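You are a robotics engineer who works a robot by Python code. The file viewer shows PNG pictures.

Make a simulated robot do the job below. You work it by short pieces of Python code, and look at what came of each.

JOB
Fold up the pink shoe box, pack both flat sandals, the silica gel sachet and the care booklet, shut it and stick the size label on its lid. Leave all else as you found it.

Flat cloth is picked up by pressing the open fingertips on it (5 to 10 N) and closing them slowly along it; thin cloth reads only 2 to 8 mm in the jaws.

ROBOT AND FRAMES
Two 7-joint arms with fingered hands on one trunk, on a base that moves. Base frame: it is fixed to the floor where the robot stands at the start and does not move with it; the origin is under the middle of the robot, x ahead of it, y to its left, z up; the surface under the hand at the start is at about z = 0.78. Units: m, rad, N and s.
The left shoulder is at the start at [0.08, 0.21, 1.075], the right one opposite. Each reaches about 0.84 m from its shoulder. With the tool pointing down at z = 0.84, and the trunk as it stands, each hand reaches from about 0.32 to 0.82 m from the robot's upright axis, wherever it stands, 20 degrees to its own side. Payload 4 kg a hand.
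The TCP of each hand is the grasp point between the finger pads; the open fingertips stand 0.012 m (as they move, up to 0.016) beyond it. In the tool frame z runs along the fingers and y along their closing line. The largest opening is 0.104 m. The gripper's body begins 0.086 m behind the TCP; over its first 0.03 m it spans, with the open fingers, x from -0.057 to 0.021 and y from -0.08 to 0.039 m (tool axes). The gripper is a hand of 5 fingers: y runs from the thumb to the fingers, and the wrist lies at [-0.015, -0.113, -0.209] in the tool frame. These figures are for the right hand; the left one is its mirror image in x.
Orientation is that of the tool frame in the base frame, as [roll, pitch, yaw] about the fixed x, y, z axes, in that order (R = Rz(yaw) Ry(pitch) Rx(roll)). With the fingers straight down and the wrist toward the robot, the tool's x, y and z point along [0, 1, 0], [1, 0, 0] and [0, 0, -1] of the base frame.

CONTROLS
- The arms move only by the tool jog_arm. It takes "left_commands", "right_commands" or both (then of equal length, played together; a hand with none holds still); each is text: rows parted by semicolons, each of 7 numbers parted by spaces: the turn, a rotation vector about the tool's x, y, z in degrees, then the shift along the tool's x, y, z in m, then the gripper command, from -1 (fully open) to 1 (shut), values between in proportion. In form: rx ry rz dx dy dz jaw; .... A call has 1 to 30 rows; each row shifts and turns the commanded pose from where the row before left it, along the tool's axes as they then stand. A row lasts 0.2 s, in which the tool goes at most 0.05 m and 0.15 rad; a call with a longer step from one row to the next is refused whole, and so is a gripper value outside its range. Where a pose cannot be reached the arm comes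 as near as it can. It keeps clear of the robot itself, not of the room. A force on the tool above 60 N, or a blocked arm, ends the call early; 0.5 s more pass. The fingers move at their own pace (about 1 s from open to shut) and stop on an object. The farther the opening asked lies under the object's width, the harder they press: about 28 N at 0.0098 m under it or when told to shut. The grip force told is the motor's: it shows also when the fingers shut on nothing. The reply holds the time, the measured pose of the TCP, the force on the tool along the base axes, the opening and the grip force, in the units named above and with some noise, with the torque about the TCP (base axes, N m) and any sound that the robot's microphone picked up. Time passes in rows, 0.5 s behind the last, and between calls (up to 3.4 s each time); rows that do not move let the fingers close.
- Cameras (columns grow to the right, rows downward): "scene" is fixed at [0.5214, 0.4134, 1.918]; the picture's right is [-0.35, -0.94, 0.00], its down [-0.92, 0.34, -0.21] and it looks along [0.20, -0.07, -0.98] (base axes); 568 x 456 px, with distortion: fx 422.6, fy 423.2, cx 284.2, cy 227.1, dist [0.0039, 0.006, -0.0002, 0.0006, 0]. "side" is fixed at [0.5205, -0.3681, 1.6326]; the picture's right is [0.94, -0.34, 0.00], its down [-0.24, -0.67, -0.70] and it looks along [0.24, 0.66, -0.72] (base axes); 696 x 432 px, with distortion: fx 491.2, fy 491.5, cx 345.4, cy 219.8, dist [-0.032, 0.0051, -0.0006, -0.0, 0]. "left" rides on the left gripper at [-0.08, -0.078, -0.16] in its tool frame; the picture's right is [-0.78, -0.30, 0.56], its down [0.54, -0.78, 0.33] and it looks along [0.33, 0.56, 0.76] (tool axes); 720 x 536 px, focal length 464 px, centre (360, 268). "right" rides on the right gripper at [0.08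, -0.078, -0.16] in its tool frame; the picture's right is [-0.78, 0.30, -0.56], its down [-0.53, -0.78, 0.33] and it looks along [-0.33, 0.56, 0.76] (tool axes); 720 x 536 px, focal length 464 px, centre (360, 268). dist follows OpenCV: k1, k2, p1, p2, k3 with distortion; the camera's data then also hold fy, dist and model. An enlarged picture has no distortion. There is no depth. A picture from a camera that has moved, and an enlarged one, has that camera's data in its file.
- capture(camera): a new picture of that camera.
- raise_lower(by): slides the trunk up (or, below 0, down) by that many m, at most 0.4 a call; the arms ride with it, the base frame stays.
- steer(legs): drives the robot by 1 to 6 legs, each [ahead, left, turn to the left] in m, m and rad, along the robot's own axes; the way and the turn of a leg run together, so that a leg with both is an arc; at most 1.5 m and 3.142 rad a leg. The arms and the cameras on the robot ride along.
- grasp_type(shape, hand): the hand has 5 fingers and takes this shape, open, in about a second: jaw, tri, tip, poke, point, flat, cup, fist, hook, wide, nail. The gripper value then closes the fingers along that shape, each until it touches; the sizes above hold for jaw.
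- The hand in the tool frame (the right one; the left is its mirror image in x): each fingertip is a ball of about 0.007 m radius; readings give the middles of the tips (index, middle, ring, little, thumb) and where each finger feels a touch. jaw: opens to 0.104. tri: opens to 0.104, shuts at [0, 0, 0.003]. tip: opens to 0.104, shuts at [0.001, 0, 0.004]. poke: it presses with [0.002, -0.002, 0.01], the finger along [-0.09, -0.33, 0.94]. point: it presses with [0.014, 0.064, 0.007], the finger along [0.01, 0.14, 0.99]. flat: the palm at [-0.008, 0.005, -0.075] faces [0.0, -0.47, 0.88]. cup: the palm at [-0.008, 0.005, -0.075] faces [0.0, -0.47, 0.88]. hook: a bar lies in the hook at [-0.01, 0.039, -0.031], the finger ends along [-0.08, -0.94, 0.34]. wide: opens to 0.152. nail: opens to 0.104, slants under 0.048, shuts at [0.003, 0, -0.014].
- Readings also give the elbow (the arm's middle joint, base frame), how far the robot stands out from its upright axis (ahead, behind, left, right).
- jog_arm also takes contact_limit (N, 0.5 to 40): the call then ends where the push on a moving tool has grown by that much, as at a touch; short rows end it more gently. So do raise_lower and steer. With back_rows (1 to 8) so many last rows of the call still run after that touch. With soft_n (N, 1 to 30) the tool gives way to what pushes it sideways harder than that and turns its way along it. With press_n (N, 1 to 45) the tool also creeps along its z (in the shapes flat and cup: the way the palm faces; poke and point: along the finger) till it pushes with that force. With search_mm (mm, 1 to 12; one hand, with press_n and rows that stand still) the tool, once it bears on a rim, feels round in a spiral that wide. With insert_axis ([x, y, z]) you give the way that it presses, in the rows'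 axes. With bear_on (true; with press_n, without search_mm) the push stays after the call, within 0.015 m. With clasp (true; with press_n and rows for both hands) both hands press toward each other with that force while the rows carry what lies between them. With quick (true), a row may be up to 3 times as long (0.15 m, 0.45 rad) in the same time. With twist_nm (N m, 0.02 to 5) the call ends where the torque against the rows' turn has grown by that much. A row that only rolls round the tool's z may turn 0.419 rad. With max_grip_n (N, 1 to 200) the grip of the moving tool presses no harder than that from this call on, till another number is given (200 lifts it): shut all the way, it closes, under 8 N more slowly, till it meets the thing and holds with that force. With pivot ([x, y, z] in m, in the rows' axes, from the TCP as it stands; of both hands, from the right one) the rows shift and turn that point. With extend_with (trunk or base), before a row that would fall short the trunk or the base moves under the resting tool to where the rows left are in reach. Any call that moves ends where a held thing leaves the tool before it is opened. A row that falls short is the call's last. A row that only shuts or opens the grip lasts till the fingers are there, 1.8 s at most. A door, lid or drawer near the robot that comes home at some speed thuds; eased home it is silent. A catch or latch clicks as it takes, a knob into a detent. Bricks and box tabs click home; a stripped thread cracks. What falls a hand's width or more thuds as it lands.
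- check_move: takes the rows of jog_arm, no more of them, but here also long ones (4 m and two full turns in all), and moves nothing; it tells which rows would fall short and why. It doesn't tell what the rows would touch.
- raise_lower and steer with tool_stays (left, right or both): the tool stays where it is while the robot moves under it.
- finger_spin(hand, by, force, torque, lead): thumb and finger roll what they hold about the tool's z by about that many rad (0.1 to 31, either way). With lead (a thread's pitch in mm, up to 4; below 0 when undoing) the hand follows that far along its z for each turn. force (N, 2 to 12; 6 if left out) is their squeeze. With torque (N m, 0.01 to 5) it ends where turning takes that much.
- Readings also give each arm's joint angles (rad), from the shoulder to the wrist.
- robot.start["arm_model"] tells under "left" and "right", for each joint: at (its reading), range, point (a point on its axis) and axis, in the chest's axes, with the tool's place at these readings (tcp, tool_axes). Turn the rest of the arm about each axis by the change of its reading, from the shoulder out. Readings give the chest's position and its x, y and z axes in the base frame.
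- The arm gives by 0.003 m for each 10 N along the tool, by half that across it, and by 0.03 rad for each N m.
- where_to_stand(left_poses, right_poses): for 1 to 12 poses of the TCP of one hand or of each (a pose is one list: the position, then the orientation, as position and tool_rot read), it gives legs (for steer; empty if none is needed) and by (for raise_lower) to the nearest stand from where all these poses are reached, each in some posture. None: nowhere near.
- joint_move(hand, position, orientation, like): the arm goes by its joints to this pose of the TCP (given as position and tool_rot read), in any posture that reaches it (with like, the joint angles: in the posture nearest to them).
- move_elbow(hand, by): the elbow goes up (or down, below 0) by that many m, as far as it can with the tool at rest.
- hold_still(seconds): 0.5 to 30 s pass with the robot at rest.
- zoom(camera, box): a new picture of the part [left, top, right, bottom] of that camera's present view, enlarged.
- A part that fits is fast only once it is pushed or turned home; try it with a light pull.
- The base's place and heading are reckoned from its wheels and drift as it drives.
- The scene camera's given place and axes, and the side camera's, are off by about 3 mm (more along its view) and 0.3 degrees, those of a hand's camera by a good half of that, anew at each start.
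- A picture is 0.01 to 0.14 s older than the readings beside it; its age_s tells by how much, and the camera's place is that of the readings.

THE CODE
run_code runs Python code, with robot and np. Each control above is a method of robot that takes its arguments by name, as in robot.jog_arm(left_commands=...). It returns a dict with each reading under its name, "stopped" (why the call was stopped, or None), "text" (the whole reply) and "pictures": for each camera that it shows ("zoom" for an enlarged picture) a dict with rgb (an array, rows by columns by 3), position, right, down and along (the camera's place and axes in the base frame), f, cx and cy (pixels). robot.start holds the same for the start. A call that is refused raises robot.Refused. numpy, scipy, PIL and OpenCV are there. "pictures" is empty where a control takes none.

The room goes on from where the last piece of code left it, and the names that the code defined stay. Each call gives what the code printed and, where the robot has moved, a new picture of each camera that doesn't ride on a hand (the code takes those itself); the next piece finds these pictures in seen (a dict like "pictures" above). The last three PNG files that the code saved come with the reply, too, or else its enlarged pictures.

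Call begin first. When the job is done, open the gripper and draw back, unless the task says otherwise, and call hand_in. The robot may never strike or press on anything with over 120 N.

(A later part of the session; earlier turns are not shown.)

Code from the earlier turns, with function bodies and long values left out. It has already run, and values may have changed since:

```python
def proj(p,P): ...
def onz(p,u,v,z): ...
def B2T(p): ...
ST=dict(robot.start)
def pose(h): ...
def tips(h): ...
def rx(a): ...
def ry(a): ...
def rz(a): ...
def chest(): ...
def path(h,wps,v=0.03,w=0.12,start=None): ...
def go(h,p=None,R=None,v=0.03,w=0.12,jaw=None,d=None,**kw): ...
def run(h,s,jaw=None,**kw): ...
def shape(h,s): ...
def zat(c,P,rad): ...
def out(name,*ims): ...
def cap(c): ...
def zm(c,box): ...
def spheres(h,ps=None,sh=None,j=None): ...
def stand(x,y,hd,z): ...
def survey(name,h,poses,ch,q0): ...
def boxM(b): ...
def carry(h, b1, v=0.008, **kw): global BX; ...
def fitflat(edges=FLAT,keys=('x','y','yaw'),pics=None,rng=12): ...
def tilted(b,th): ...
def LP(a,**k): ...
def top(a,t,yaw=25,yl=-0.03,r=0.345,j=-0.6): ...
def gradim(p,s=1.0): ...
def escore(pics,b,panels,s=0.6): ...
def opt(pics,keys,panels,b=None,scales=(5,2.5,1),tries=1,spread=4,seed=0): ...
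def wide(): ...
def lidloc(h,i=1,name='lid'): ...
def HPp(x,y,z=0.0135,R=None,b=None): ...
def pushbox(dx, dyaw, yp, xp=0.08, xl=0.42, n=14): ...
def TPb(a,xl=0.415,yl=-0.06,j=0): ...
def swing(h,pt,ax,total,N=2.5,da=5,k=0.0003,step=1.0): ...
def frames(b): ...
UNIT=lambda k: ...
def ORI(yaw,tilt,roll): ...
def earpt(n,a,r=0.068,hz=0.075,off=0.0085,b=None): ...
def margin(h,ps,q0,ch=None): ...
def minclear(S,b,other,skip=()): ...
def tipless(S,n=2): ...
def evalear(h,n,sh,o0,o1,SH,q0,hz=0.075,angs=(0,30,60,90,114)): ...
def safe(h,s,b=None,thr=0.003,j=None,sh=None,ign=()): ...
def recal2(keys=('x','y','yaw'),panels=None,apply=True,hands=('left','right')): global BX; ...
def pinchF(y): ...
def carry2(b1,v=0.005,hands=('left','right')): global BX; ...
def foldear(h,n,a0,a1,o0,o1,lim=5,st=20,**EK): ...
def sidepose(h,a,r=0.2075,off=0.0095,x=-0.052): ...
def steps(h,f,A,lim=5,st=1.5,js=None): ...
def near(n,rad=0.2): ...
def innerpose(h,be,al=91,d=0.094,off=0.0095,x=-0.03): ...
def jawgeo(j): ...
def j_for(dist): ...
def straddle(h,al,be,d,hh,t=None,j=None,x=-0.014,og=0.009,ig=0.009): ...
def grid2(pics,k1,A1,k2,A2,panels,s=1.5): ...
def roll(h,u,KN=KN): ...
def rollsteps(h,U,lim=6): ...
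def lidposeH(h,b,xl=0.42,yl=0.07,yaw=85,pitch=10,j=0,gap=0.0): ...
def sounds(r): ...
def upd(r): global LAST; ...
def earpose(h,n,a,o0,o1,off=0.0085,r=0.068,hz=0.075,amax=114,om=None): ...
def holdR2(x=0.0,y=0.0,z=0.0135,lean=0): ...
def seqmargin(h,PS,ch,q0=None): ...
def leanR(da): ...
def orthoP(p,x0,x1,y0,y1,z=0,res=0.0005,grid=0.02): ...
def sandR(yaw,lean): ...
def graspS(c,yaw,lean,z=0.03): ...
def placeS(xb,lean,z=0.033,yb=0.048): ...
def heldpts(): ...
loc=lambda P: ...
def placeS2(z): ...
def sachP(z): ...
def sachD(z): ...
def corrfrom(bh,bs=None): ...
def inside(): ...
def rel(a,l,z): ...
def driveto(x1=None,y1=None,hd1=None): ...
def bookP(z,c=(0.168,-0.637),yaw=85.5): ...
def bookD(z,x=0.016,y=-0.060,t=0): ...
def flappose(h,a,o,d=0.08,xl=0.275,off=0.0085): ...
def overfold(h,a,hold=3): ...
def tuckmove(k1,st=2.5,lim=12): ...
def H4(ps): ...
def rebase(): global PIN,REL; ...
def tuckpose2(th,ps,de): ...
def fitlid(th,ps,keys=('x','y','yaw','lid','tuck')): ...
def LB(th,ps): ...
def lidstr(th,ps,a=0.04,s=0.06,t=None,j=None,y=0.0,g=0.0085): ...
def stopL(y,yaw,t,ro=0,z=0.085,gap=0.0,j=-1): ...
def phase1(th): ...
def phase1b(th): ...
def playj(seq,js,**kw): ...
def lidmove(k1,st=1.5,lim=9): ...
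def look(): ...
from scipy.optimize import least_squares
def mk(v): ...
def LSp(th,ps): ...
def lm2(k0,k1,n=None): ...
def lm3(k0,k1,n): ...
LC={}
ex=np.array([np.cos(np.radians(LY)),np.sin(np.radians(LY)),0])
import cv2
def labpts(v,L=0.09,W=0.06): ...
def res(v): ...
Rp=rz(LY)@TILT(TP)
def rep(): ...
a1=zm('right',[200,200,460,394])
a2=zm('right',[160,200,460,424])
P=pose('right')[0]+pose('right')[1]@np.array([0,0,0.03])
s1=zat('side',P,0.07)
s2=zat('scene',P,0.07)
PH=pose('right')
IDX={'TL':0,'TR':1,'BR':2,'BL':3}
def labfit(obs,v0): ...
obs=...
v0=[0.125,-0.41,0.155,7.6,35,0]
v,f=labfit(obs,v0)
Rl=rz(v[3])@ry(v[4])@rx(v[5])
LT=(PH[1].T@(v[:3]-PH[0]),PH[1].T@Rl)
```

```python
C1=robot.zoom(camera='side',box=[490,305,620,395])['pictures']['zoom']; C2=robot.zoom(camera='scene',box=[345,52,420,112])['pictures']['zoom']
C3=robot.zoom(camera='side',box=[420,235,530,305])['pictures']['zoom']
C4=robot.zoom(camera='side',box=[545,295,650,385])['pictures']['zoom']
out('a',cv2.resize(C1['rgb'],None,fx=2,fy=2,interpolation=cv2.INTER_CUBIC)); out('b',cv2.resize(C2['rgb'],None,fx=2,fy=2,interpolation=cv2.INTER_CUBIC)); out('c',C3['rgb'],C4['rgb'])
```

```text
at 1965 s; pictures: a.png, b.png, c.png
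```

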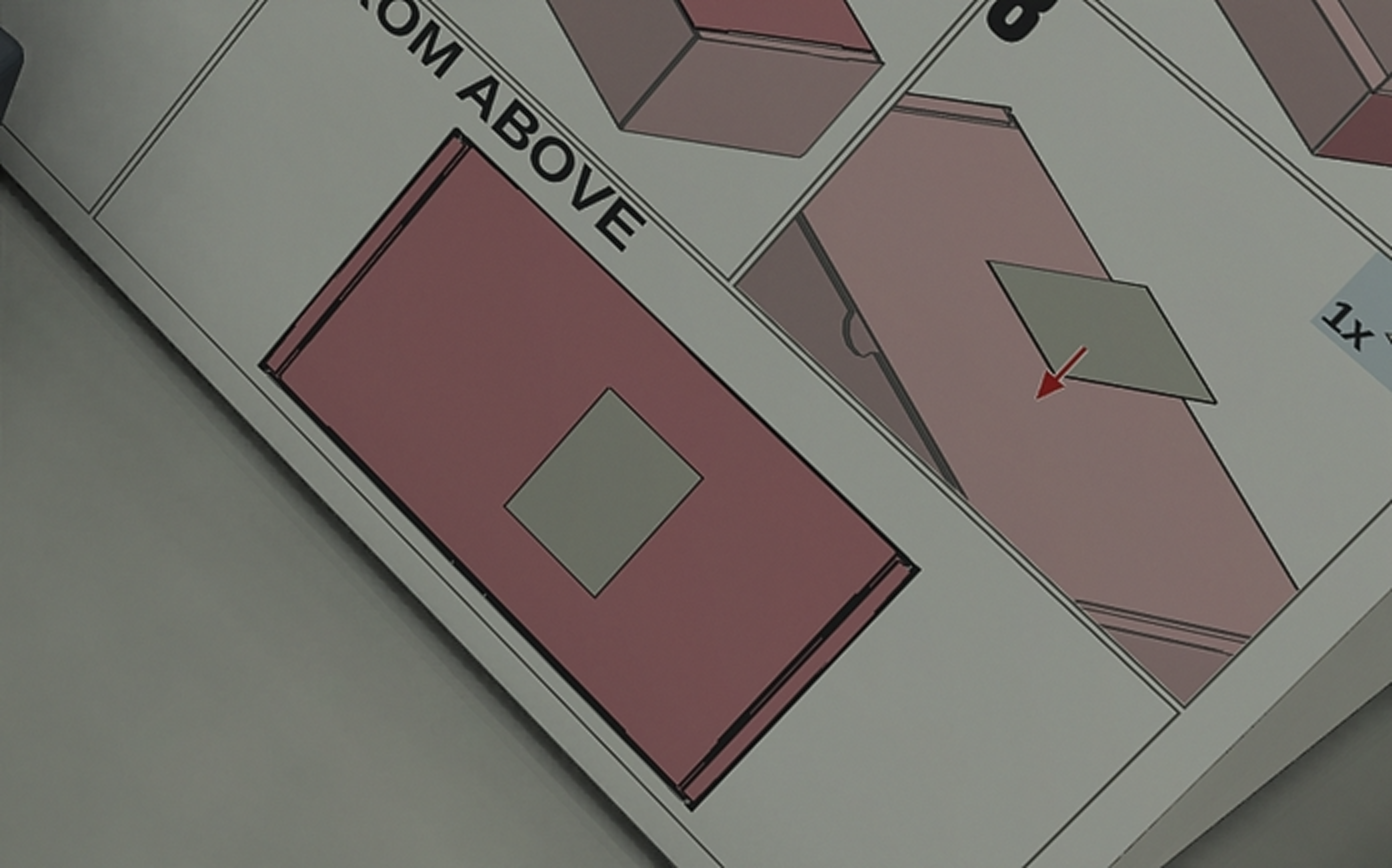

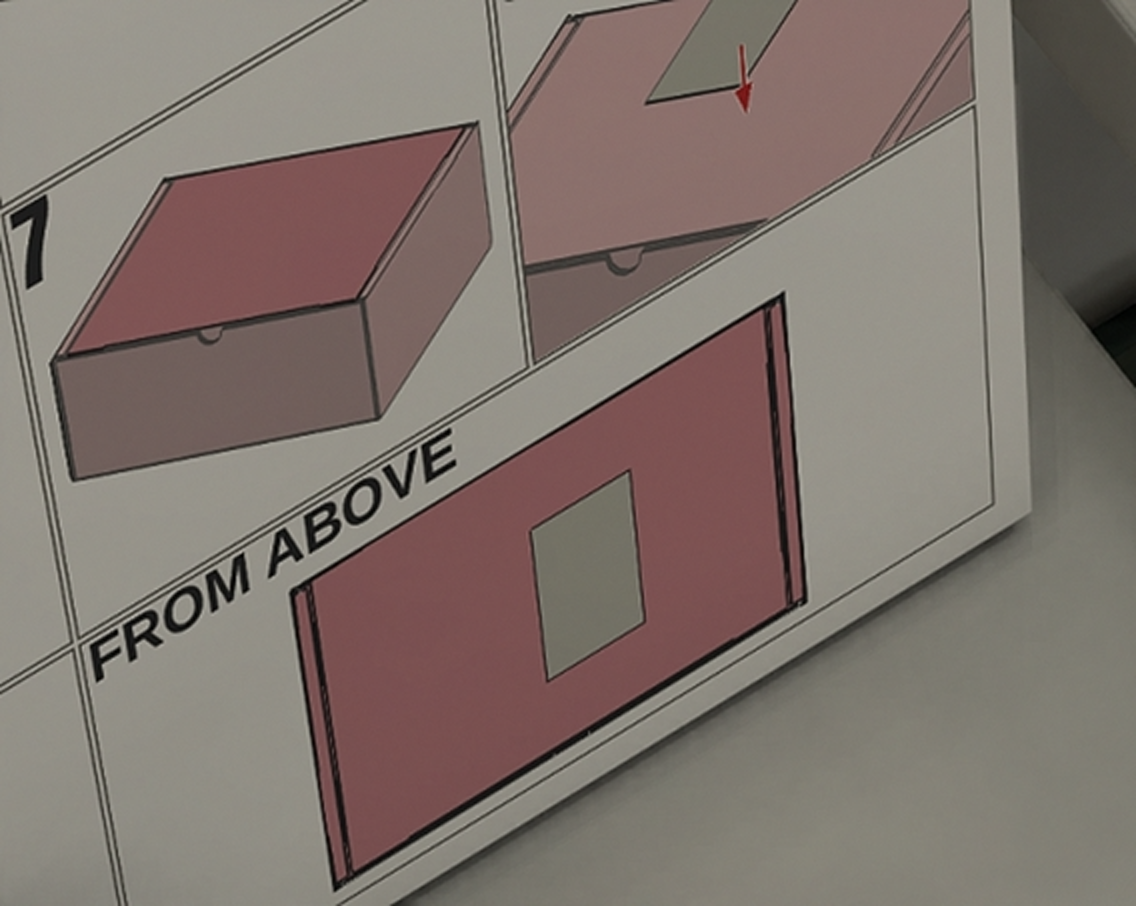

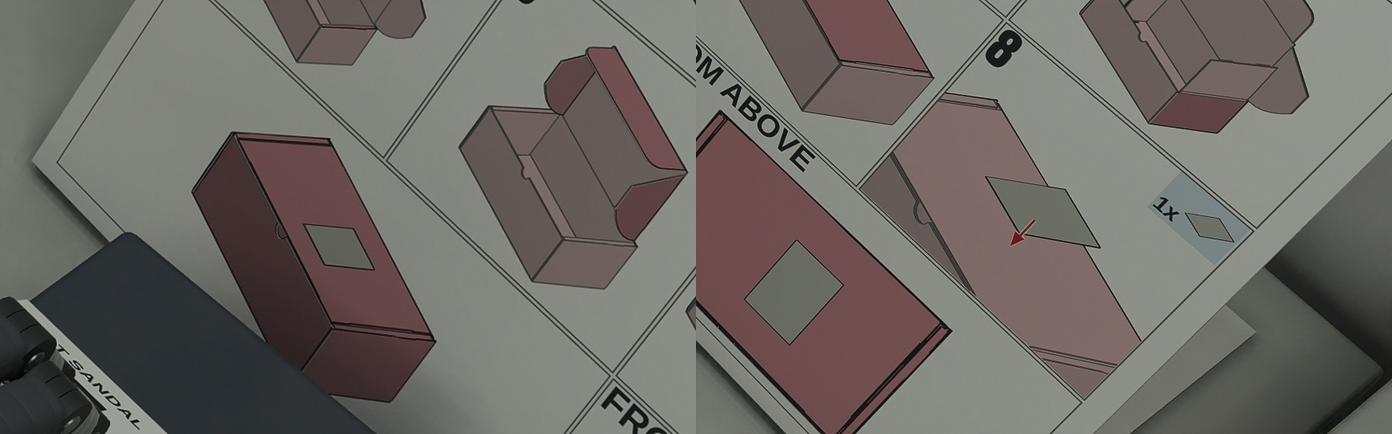

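```python
dst=np.float32([[0.0915,0.149],[0.0915,-0.149],[-0.0915,-0.149],[-0.0915,0.149]])
for box,lab in (([(457,128),(919,569),(692,809),(259,366)],[(609,388),(703,478),(595,598),(504,506)]),([(291,591),(785,292),(806,602),(335,889)],[(530,529),(630,469),(645,622),(548,681)])):
    H=cv2.getPerspectiveTransform(np.float32(box),dst)
    q=cv2.perspectiveTransform(np.float32([lab]),H)[0]
    print(q.round(4).tolist(),q.mean(0))
```

```text
[[0.04490000009536743, 0.010300000198185444], [0.04540000110864639, -0.05040000006556511], [-0.04610000178217888, -0.050599999725818634], [-0.045899998396635056, 0.010700000450015068]] [-0.0004 -0.02  ]
[[0.04639999940991402, 0.010400000028312206], [0.04610000178217888, -0.050700001418590546], [-0.04569999873638153, -0.051100000739097595], [-0.04569999873638153, 0.009600000455975533]] [ 0.0003 -0.0204]
at 1965 s; pictures: none, as the robot has not moved
```

```python
BYAW=2.1
bx_=np.array([np.cos(np.radians(BYAW)),np.sin(np.radians(BYAW)),0]); by_=np.array([-bx_[1],bx_[0],0])
TC=np.array([-0.0890,-0.003,0.108])-0.020*by_
FE=TC+0.045*bx_; FE[2]=0.109
fe_t=LT[0]+LT[1]@np.array([0.045,0,0]); print(fe_t)
def layR(nat): return rz(BYAW)@ry(nat)@LT[1].T
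pin_t=np.array([0,0.0,0.003])
Lp=np.linalg.norm((fe_t-pin_t)[1:]); print(Lp)
def laypose(nat,slope,h=0.0):
    R=layR(nat)
    pin=FE+np.array([0,0,h])-Lp*(np.cos(np.radians(slope))*bx_)+np.array([0,0,Lp*np.sin(np.radians(slope))])
    return pin-R@pin_t-by_*((R@(fe_t-pin_t))@by_),R
for nat in (40,36,32,28,24):
  for sl in (20,16):
    P=laypose(nat,sl); S=spheres('right',P,'jaw',1.0)
    th=S['thumb']; ov=th[th[:,0]>-0.19]
    print(nat,sl,P[0].round(3),'thumb clr',round(float((ov[:,2]-ov[:,3]).min()-0.108),4),{k:round(float((v[:,2]-v[:,3]).min()),3) for k,v in S.items() if k in('palm','wrist','cam','thumb')}, seqmargin('right',[P],chest()))
print(S['thumb'].round(3))
def mind(A,B_):
    o=[]
    for ka,a in A.items():
        for kb,b in B_.items():
            d=(np.linalg.norm(a[:,None,:3]-b[None,:,:3],axis=2)-a[:,None,3]-b[None,:,3]).min(); o.append((round(float(d),3),ka,kb))
    return sorted(o)[:3]
def pokeP(P,yaw,t,ro=0):
    R=ORI(yaw,t,ro); return P-R@np.array([-0.002,-0.002,0.010]),R
S=spheres('right',laypose(34,18),'jaw',0.6)
for yaw in (-90,-70,-45):
  for t in (0,15,30):
    Pl=pokeP(FE-0.008*bx_+[0,0,0.003],yaw,t)
    try: SL=spheres('left',Pl,'poke',-1)
    except Exception as e: print(e); SL=spheres('left',Pl,'jaw',1)
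    print(yaw,t,mind(SL,S),seqmargin('left',[Pl],chest()))
```

```text
[ 0.0007 -0.0054  0.0754]
0.07255395601225045
40 20 [-0.114 -0.024  0.135] thumb clr 0.0104 {'palm': 0.141, 'wrist': 0.099, 'cam': 0.128, 'thumb': 0.118} [1.]
40 16 [-0.116 -0.024  0.131] thumb clr 0.0056 {'palm': 0.136, 'wrist': 0.094, 'cam': 0.123, 'thumb': 0.114} [1.]
36 20 [-0.114 -0.024  0.135] thumb clr 0.0085 {'palm': 0.132, 'wrist': 0.077, 'cam': 0.114, 'thumb': 0.116} [0.92]
36 16 [-0.116 -0.024  0.13 ] thumb clr 0.0037 {'palm': 0.127, 'wrist': 0.072, 'cam': 0.109, 'thumb': 0.112} [0.91]
32 20 [-0.114 -0.024  0.135] thumb clr 0.0049 {'palm': 0.122, 'wrist': 0.055, 'cam': 0.1, 'thumb': 0.113} [0.83]
32 16 [-0.116 -0.024  0.13 ] thumb clr 0.0001 {'palm': 0.117, 'wrist': 0.051, 'cam': 0.096, 'thumb': 0.108} [0.82]
28 20 [-0.114 -0.024  0.135] thumb clr 0.0006 {'palm': 0.112, 'wrist': 0.034, 'cam': 0.087, 'thumb': 0.109} [0.78]
28 16 [-0.116 -0.024  0.13 ] thumb clr -0.0042 {'palm': 0.107, 'wrist': 0.029, 'cam': 0.082, 'thumb': 0.104} [0.76]
24 20 [-0.114 -0.024  0.135] thumb clr -0.0037 {'palm': 0.102, 'wrist': 0.013, 'cam': 0.073, 'thumb': 0.104} [0.34]
24 16 [-0.116 -0.024  0.13 ] thumb clr -0.0085 {'palm': 0.098, 'wrist': 0.008, 'cam': 0.068, 'thumb': 0.099} [0.34]
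[[-0.219 -0.025  0.134  0.017]
 [-0.211 -0.025  0.131  0.016]
 [-0.204 -0.025  0.127  0.016]
 [-0.196 -0.025  0.123  0.015]
 [-0.189 -0.025  0.12   0.014]
 [-0.181 -0.026  0.116  0.014]
 [-0.174 -0.026  0.112  0.013]
 [-0.174 -0.026  0.112  0.013]
 [-0.165 -0.026  0.113  0.012]
 [-0.156 -0.026  0.114  0.011]
 [-0.147 -0.026  0.115  0.01 ]
 [-0.138 -0.027  0.115  0.009]
 [-0.138 -0.027  0.115  0.009]
 [-0.126 -0.026  0.118  0.008]
 [-0.115 -0.025  0.121  0.008]]
-90 0 [(0.032, 'thumb', 'index'), (0.033, 'index', 'middle'), (0.034, 'index', 'ring')] [0.31]
-90 15 [(0.033, 'index', 'middle'), (0.034, 'thumb', 'index'), (0.036, 'index', 'index')] [0.21]
-90 30 [(0.034, 'index', 'index'), (0.034, 'index', 'middle'), (0.037, 'thumb', 'index')] [-1]
-70 0 [(0.026, 'thumb', 'index'), (0.031, 'thumb', 'middle'), (0.04, 'index', 'middle')] [0.6]
-70 15 [(0.026, 'thumb', 'index'), (0.034, 'thumb', 'middle'), (0.036, 'index', 'middle')] [0.67]
-70 30 [(0.027, 'thumb', 'index'), (0.034, 'index', 'index'), (0.034, 'index', 'middle')] [0.7]
-45 0 [(0.015, 'thumb', 'index'), (0.022, 'thumb', 'middle'), (0.035, 'thumb', 'ring')] [0.76]
-45 15 [(0.011, 'thumb', 'index'), (0.022, 'thumb', 'middle'), (0.037, 'palm', 'middle')] [0.92]
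-45 30 [(0.012, 'thumb', 'index'), (0.024, 'thumb', 'middle'), (0.029, 'palm', 'index')] [1.03]
at 1965 s; pictures: none, as the robot has not moved
```

```python
RL=ORI(-75,10,0)
go('left',np.array([-0.10,0.20,0.26]),RL,v=0.04,w=0.12)
shape('left','poke')
NAT=38
Ph=laypose(NAT,NAT,0.03)
p,R=pose('right')
seq=path('right',[(np.array([0.05,-0.40,0.215]),Rp),(Ph[0]+[0,-0.1,0.03],Ph[1]),(Ph[0]+[0,0,0.01],Ph[1]),Ph],0.02,0.05)
run('right',seq); rep(); print(ST['stopped'],B2T(np.array(ST['right_elbow'])),B2T(np.array(ST['left_elbow'])))
def labviews():
    global a2,s1,s2,l2,PH
    a2=zm('right',[160,200,460,424]); PH=pose('right')
    s1=zat('side',TC+[0,0,0.015],0.085); s2=zat('scene',TC+[0,0,0.015],0.085)
    ims=[]
    for s in (s1,s2):
        im=s['rgb'].copy()
        q=[np.ravel(proj(s,TC+a*0.045*bx_+b*0.03*by_+[0,0,0.001*a])) for a,b in ((1,1),(1,-1),(-1,-1),(-1,1))]
        cv2.polylines(im,[np.int32(np.round(q))],True,(0,255,0),1); ims.append(im)
    out('a',a2['rgb'],cap('left')['rgb']); out('b',*ims)
labviews()
```

```text
left p [-0.0996  0.2034  0.2603] err [0.4 3.4 0.3] 0.2deg F [-1.2 -0.2  0. ] gap 0.0982 gf 0.1 q [ 0.66  1.75 -0.87  0.19  1.77 -1.93 -1.49]
right p [-0.1045 -0.0256  0.1872] err [-1.5 -1.7  2. ] 0.3deg F [-0.2  0.2 -1.3] gap 0.0023 gf 7.8 q [-0.51  0.69 -0.56  1.37 -1.08 -1.    1.13]
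[(-0.1486, 0.4194, 0.1174), (-0.1504, 0.4028, 0.1183), (-0.1547, 0.3877, 0.1206), (-0.1566, 0.4152, 0.108)] right_touch: [[0.0063, 0.0028, 0.0027], [-0.0103, 0.0014, 0.0019], -, -, [0.0005, 0.0017, 0.0006]] [-0.2  0.2 -1.3] 0.0023 
None [-0.4785 -0.3259  0.0665] [-0.3737  0.2079  0.3445]
at 1976 s; pictures: scene, side, a.png, b.png
```

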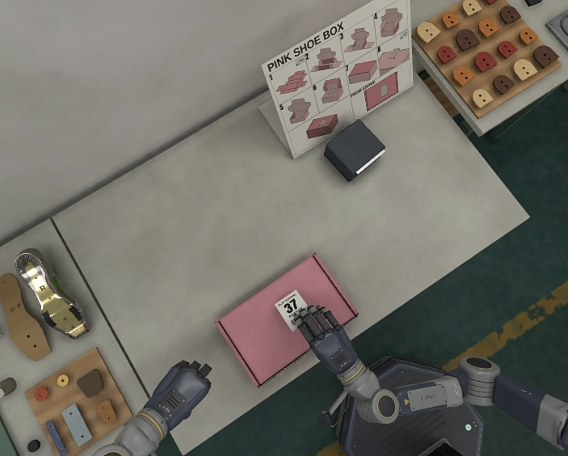

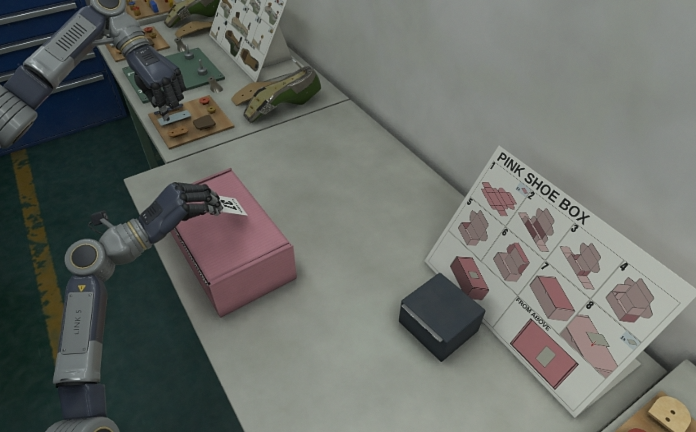

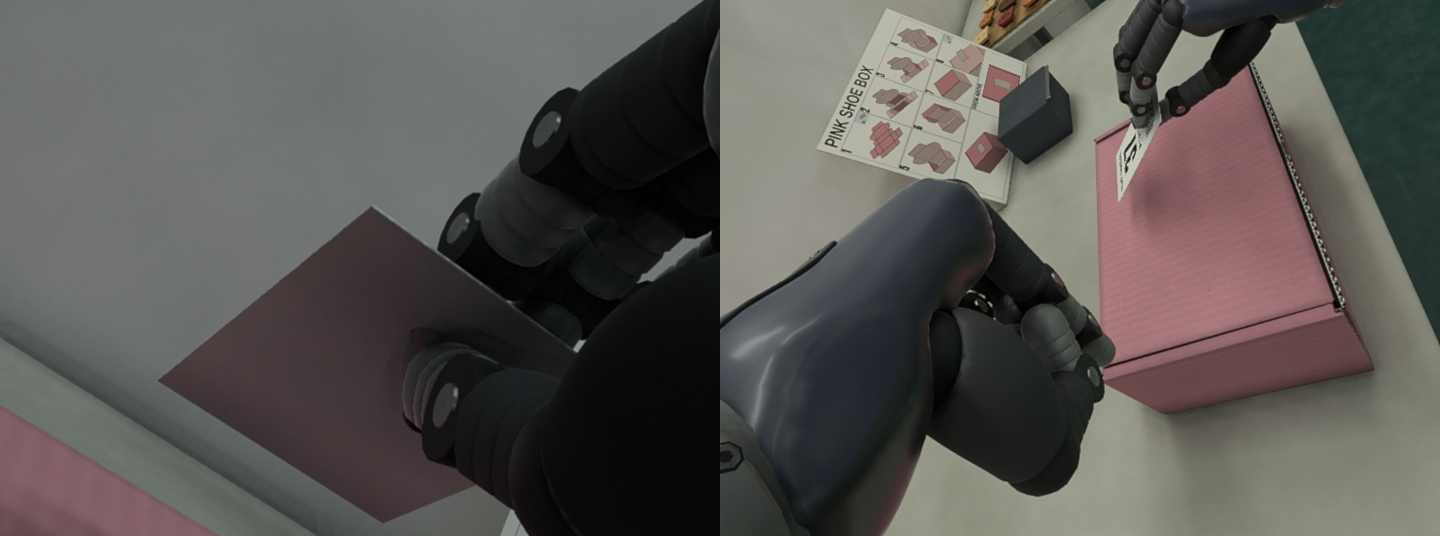

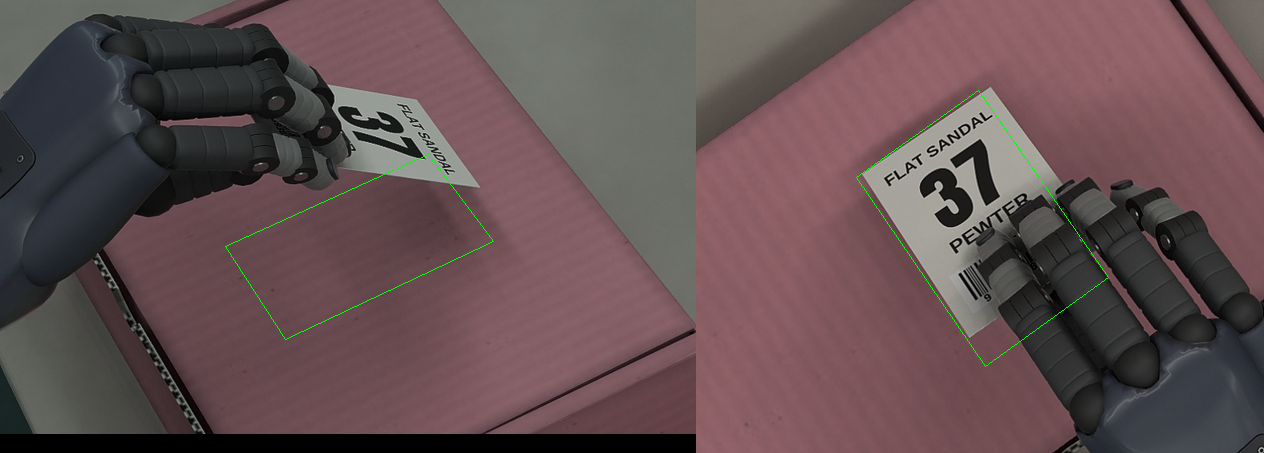

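```python
obs=[(s2,165,174,'TL'),(s2,295,87,'TR'),(s2,274,337,'BL'),(s1,417,98,'TL'),(s1,480,187,'TR')]
v,f=labfit(obs,[-0.08,-0.023,0.165,2,38,0]); print(v,f.round(1))
Q=labpts(v); fe=(Q[0]+Q[1])/2; print(Q[0],Q[1],'fe',fe,'target',FE)
v2,f2=labfit([(a2,372,206,'BL'),(a2,158,380,'TL'),(a2,383,523,'TR')],v); print(v2)
Rl=rz(v[3])@ry(v[4])@rx(v[5])
LT2=(PH[1].T@(v[:3]-PH[0]),PH[1].T@Rl); print(LT2[0],LT2[1].round(3))
# lid corners again, with close zooms
Z=[]
for P in (LC['lidBL'],LC['lidBR'],LC['lidFR'],LC['lidFL']):
    Z.append((zat('scene',P,0.03),zat('side',P,0.03)))
out('a',*[cv2.resize(z[0]['rgb'],None,fx=0.7,fy=0.7) for z in Z]); out('b',*[cv2.resize(z[1]['rgb'],None,fx=0.6,fy=0.6) for z in Z])
print([z[0]['rgb'].shape for z in Z],[z[1]['rgb'].shape for z in Z])
```

```text
[-0.0815 -0.0252  0.1699  1.1412 35.8582  0.7236] [ 0.4 -1.9 -1.3 -1.2 -0.1  0.1 -1.8  0.2 -1.4  0.6]
[-0.0454  0.0055  0.1439] [-0.0446 -0.0545  0.1433] fe [-0.045  -0.0245  0.1436] target [-0.0433 -0.0213  0.109 ]
[-0.0824 -0.0231  0.1739  0.074  37.0793 -0.1654]
[-0.0003 -0.0032  0.0286] [[-0.01   0.996 -0.09 ]
 [-0.095  0.089  0.991]
 [ 0.995  0.019  0.094]]
[(453, 568, 3), (453, 568, 3), (453, 568, 3), (453, 568, 3)] [(434, 696, 3), (434, 696, 3), (434, 696, 3), (434, 696, 3)]
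at 1976 s; pictures: a.png, b.png
```

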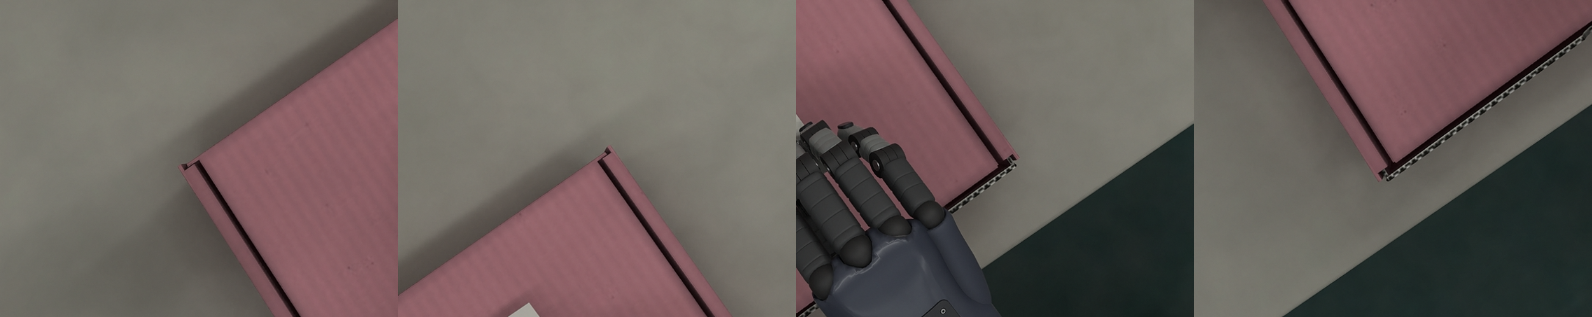

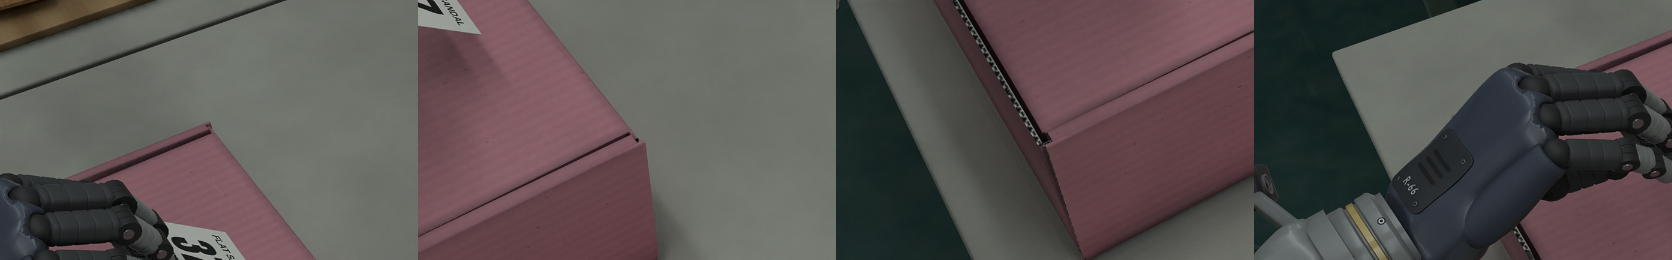

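```python
cs=[onz(Z[i][0],u/0.7,w/0.7,0.108) for i,(u,w) in enumerate([(180,167),(212,147),(222,163),(189,183)])]
print(np.round(cs,4),np.mean(cs,0),np.degrees(np.arctan2(cs[1][0]-cs[0][0]+cs[2][0]-cs[3][0],cs[0][1]-cs[1][1]+cs[3][1]-cs[2][1])))
# label in the tool as the fixed cameras see it now
LT=LT2; fe_t=LT[0]+LT[1]@np.array([0.045,0,0]); Lp=np.linalg.norm((fe_t-pin_t)[1:]); print(fe_t,Lp)
NAT=37
Ph=laypose(NAT,NAT,0.007)
go('right',Ph[0],Ph[1],v=0.006,w=0.02)
robot.hold_still(seconds=0.6)
labviews()
```

```text
[[-0.0027  0.1477  0.108 ]
 [ 0.0063 -0.1464  0.108 ]
 [-0.1761 -0.1503  0.108 ]
 [-0.1854  0.1413  0.108 ]] [-0.0895 -0.0019  0.108 ] 1.7914928711477163
[-0.0008 -0.0075  0.0734] 0.07080105031806838
right p [-0.1045 -0.0254  0.16  ] err [-2.1 -2.  -0.2] 0.4deg F [ 1.1 -0.3 -0.1] gap 0.0016 gf 8.5 q [-0.49  0.65 -0.57  1.35 -1.1  -0.95  1.17]
at 1978 s; pictures: scene, side, a.png, b.png
```

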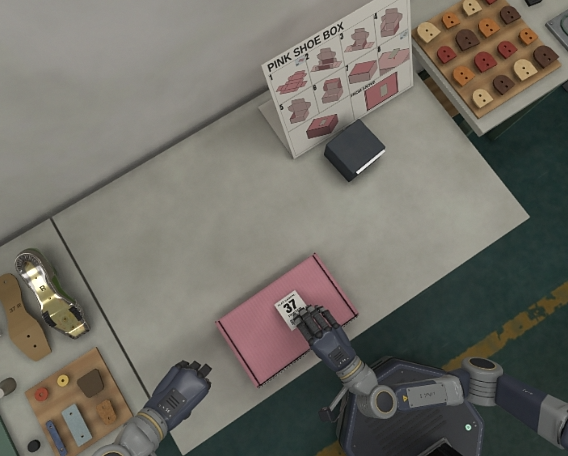

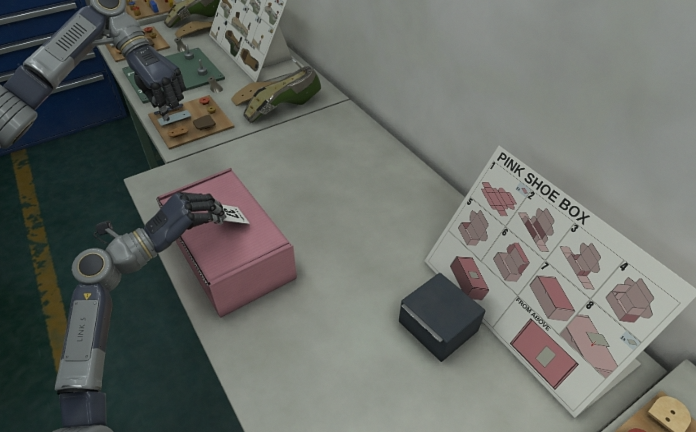

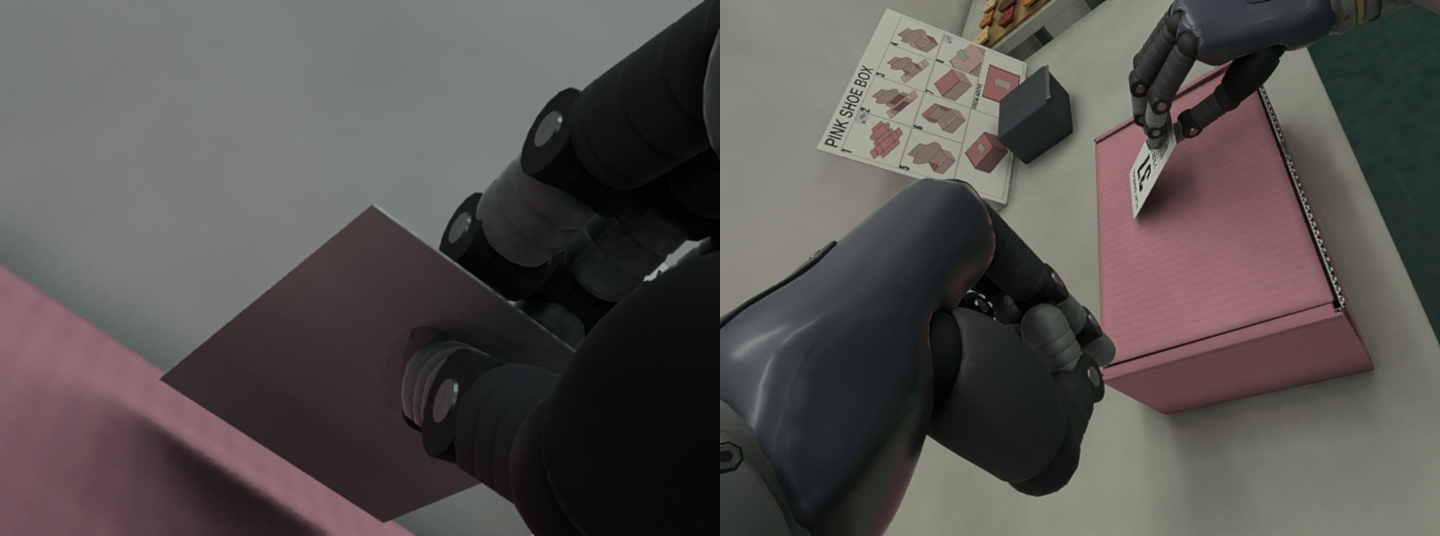

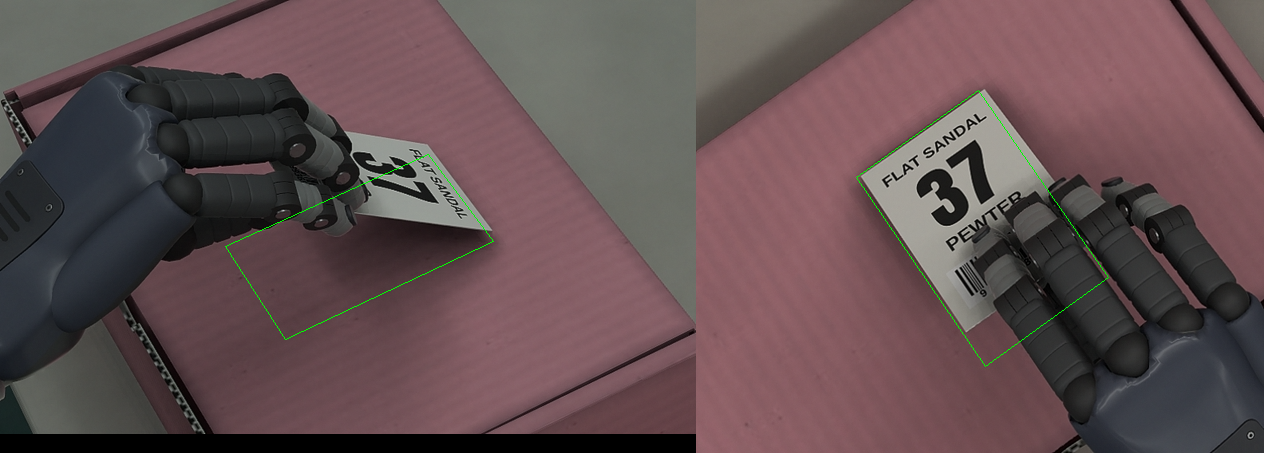

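```python
OFF=np.array([0.0,0.0025,0])
def LP(sl,h=0.0):
    P=laypose(NAT,sl,h); return (P[0]+OFF,P[1])
P=LP(NAT,0.004); go('right',P[0],P[1],v=0.002)
P=LP(NAT,0.0); go('right',P[0],P[1],v=0.002); rep()
run('right',[LP(s) for s in np.linspace(NAT,28,10)[1:]]); rep(); print(ST.get('heard'),ST['stopped'])
labviews()
```

```text
right p [-0.1037 -0.0235  0.1572] err [-1.4 -2.5  0. ] 0.4deg F [-0.6 -0.5 -0.1] gap 0.002 gf 8.0 q [-0.5   0.65 -0.57  1.34 -1.11 -0.96  1.19]
right p [-0.1038 -0.0244  0.1531] err [-1.4 -3.5 -0.1] 0.3deg F [-0.5  1.2  1.1] gap 0.002 gf 8.0 q [-0.49  0.65 -0.58  1.34 -1.12 -0.95  1.2 ]
[(-0.1478, 0.4207, 0.0832), (-0.1487, 0.4031, 0.0837), (-0.153, 0.3889, 0.0866), (-0.1558, 0.4163, 0.0739)] right_touch: [[0.0063, 0.0026, 0.0036], [-0.0106, 0.0013, 0.0023], -, -, [-0.0004, 0.0017, 0.0016]] [-0.5  1.2  1.1] 0.002 
right p [-0.1098 -0.0227  0.1453] err [-1.5 -1.6  1.5] 0.5deg F [ 0.6 -0.4 -0.2] gap 0.002 gf 8.3 q [-0.5   0.62 -0.58  1.34 -1.15 -0.96  1.22]
[(-0.1536, 0.4231, 0.0754), (-0.1544, 0.4055, 0.0759), (-0.1588, 0.3913, 0.0788), (-0.1616, 0.4187, 0.0661)] right_touch: [[0.0074, 0.0023, 0.0041], [-0.0113, 0.0012, 0.0032], -, -, [0.0003, 0.0019, 0.0024]] [ 0.6 -0.4 -0.2] 0.002 
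click, click None
at 1981 s; pictures: scene, side, a.png, b.png
```

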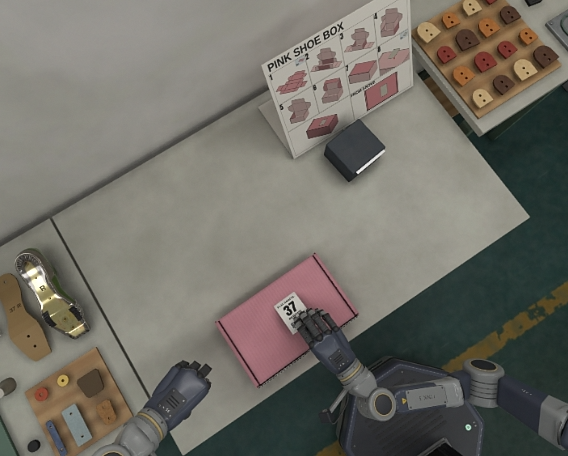

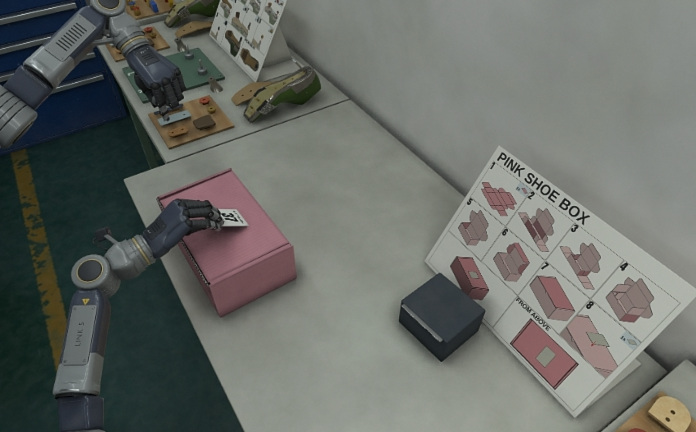

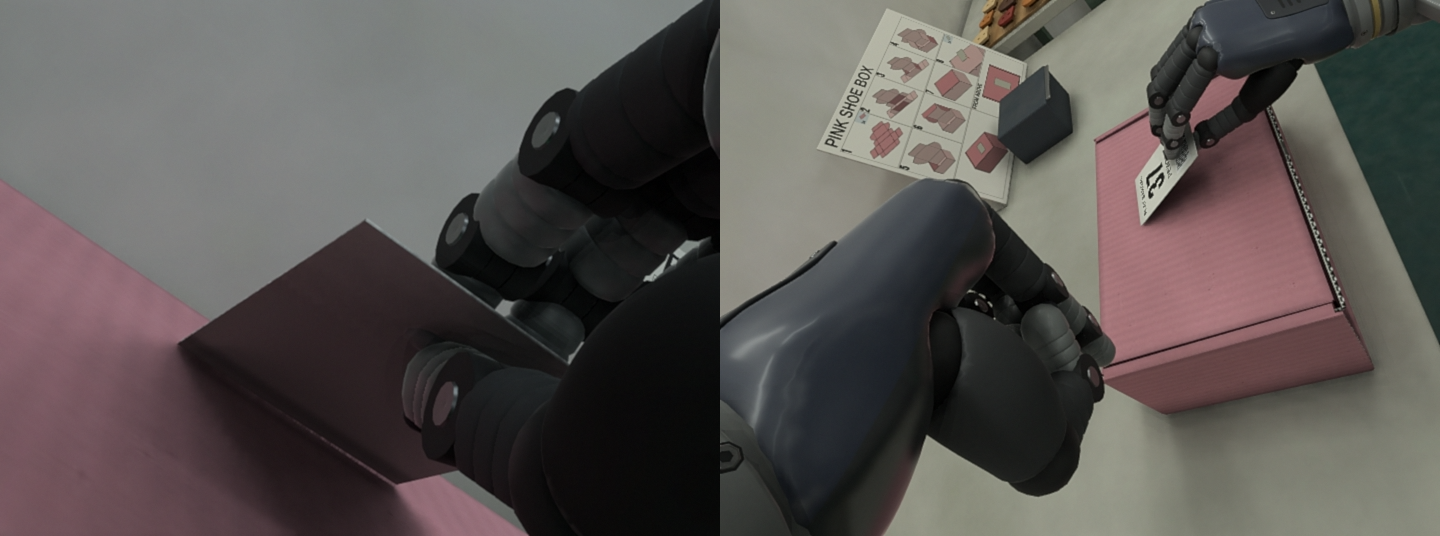

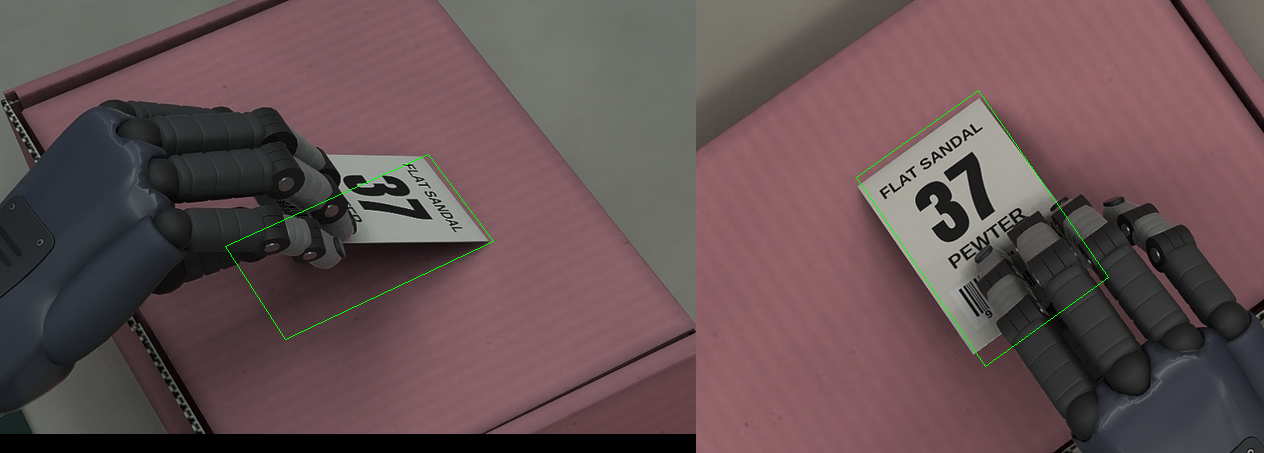

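```python
ST.pop('heard',None)
seq=[]
for s,dx in zip(np.linspace(28,17,12)[1:],np.linspace(0,0.002,12)[1:]):
    OFF=np.array([dx,0.0025,0]); seq.append(LP(s))
run('right',seq); rep(); print(ST.get('heard'),ST['stopped'],tips('right')[4])
labviews()
```

```text
right p [-0.1126 -0.0236  0.1329] err [-1.1 -2.2  1.6] 0.4deg F [0.8 0.6 0.5] gap 0.0022 gf 7.3 q [-0.5   0.6  -0.59  1.33 -1.18 -0.96  1.26]
[(-0.1564, 0.4227, 0.063), (-0.1573, 0.4051, 0.0635), (-0.1617, 0.3909, 0.0664), (-0.1637, 0.4176, 0.0525)] right_touch: [[0.0071, 0.003, 0.0035], [-0.011, 0.001, 0.004], -, -, [-0.0005, 0.0009, 0.0009]] [0.8 0.6 0.5] 0.0022 
None None [-0.113  -0.0231  0.1273]
at 1984 s; pictures: scene, side, a.png, b.png
```

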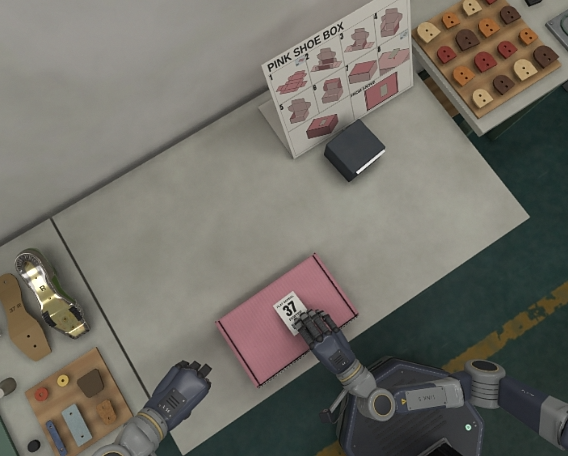

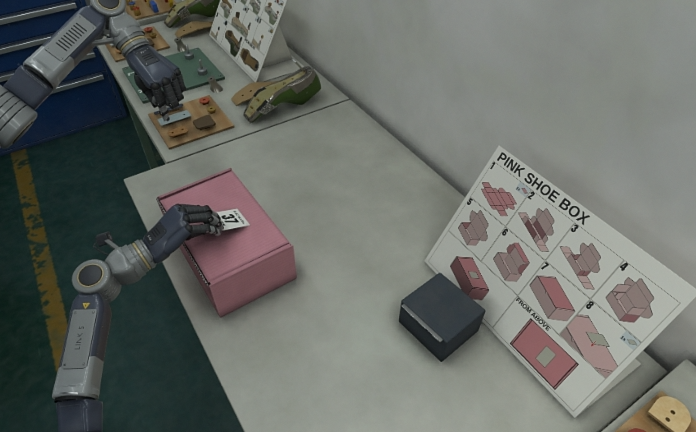

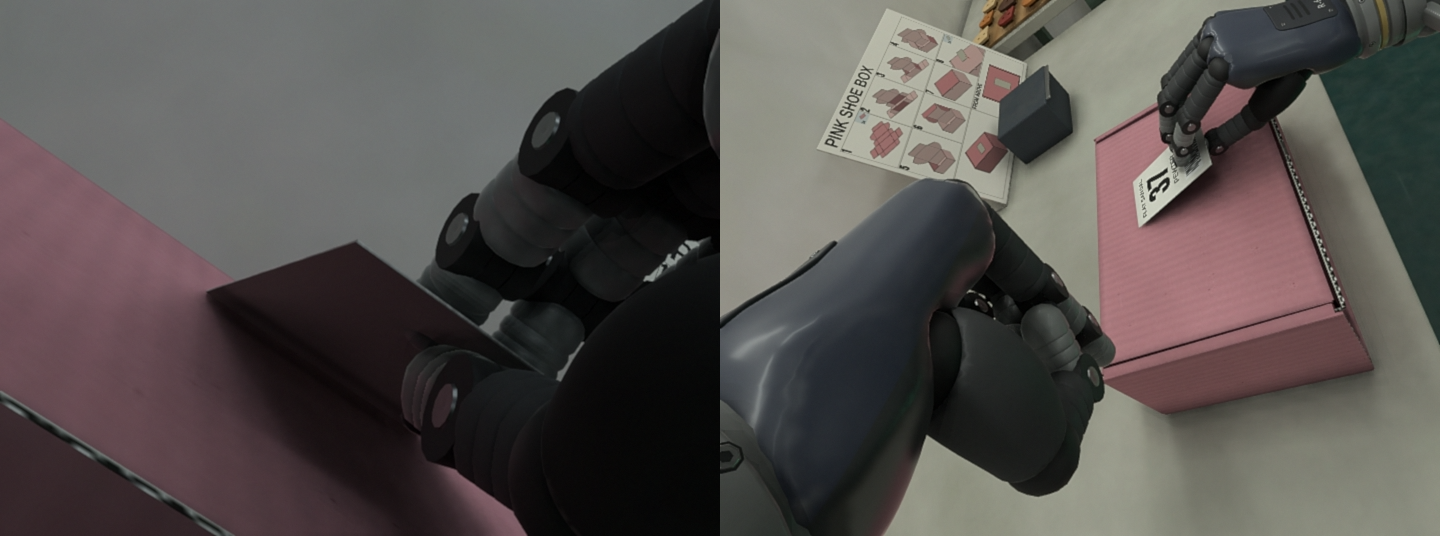

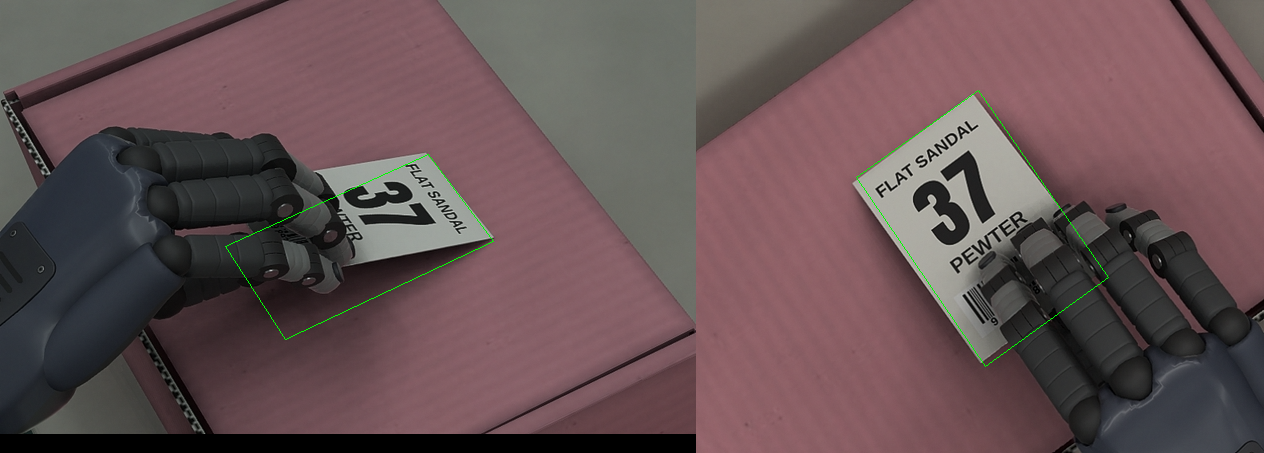

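```python
PP=FE-0.009*bx_+np.array([0,0.001,0.0035])
Pl=pokeP(PP+[0,0,0.02],-75,10)
SR=spheres('right',pose('right'),'jaw',0.7)
seq=path('left',[(Pl[0]+[0.02,0.08,0.09],Pl[1]),(Pl[0]+[0.01,0.01,0.04],Pl[1]),Pl],0.02,0.08)
print(min(mind(spheres('left',P,'poke',-1),SR)[0] for P in seq))
run('left',seq); robot.hold_still(seconds=0.5); print(tips('left'))
labviews()
```

```text
(0.029, 'thumb', 'index')
left p [-0.0501 -0.017   0.1415] err [ 0.2  3.3 -1.2] 0.2deg F [0.2 0.2 0.7] gap 0.0 gf 0.1 q [ 0.48  1.39 -0.94  0.74  1.7  -1.46 -1.1 ]
[[-0.0512 -0.0171  0.1384]
 [-0.0449 -0.0038  0.187 ]
 [-0.0305  0.0052  0.194 ]
 [-0.0193  0.011   0.2003]
 [-0.059  -0.0091  0.1821]]
at 1989 s; pictures: scene, side, a.png, b.png
```

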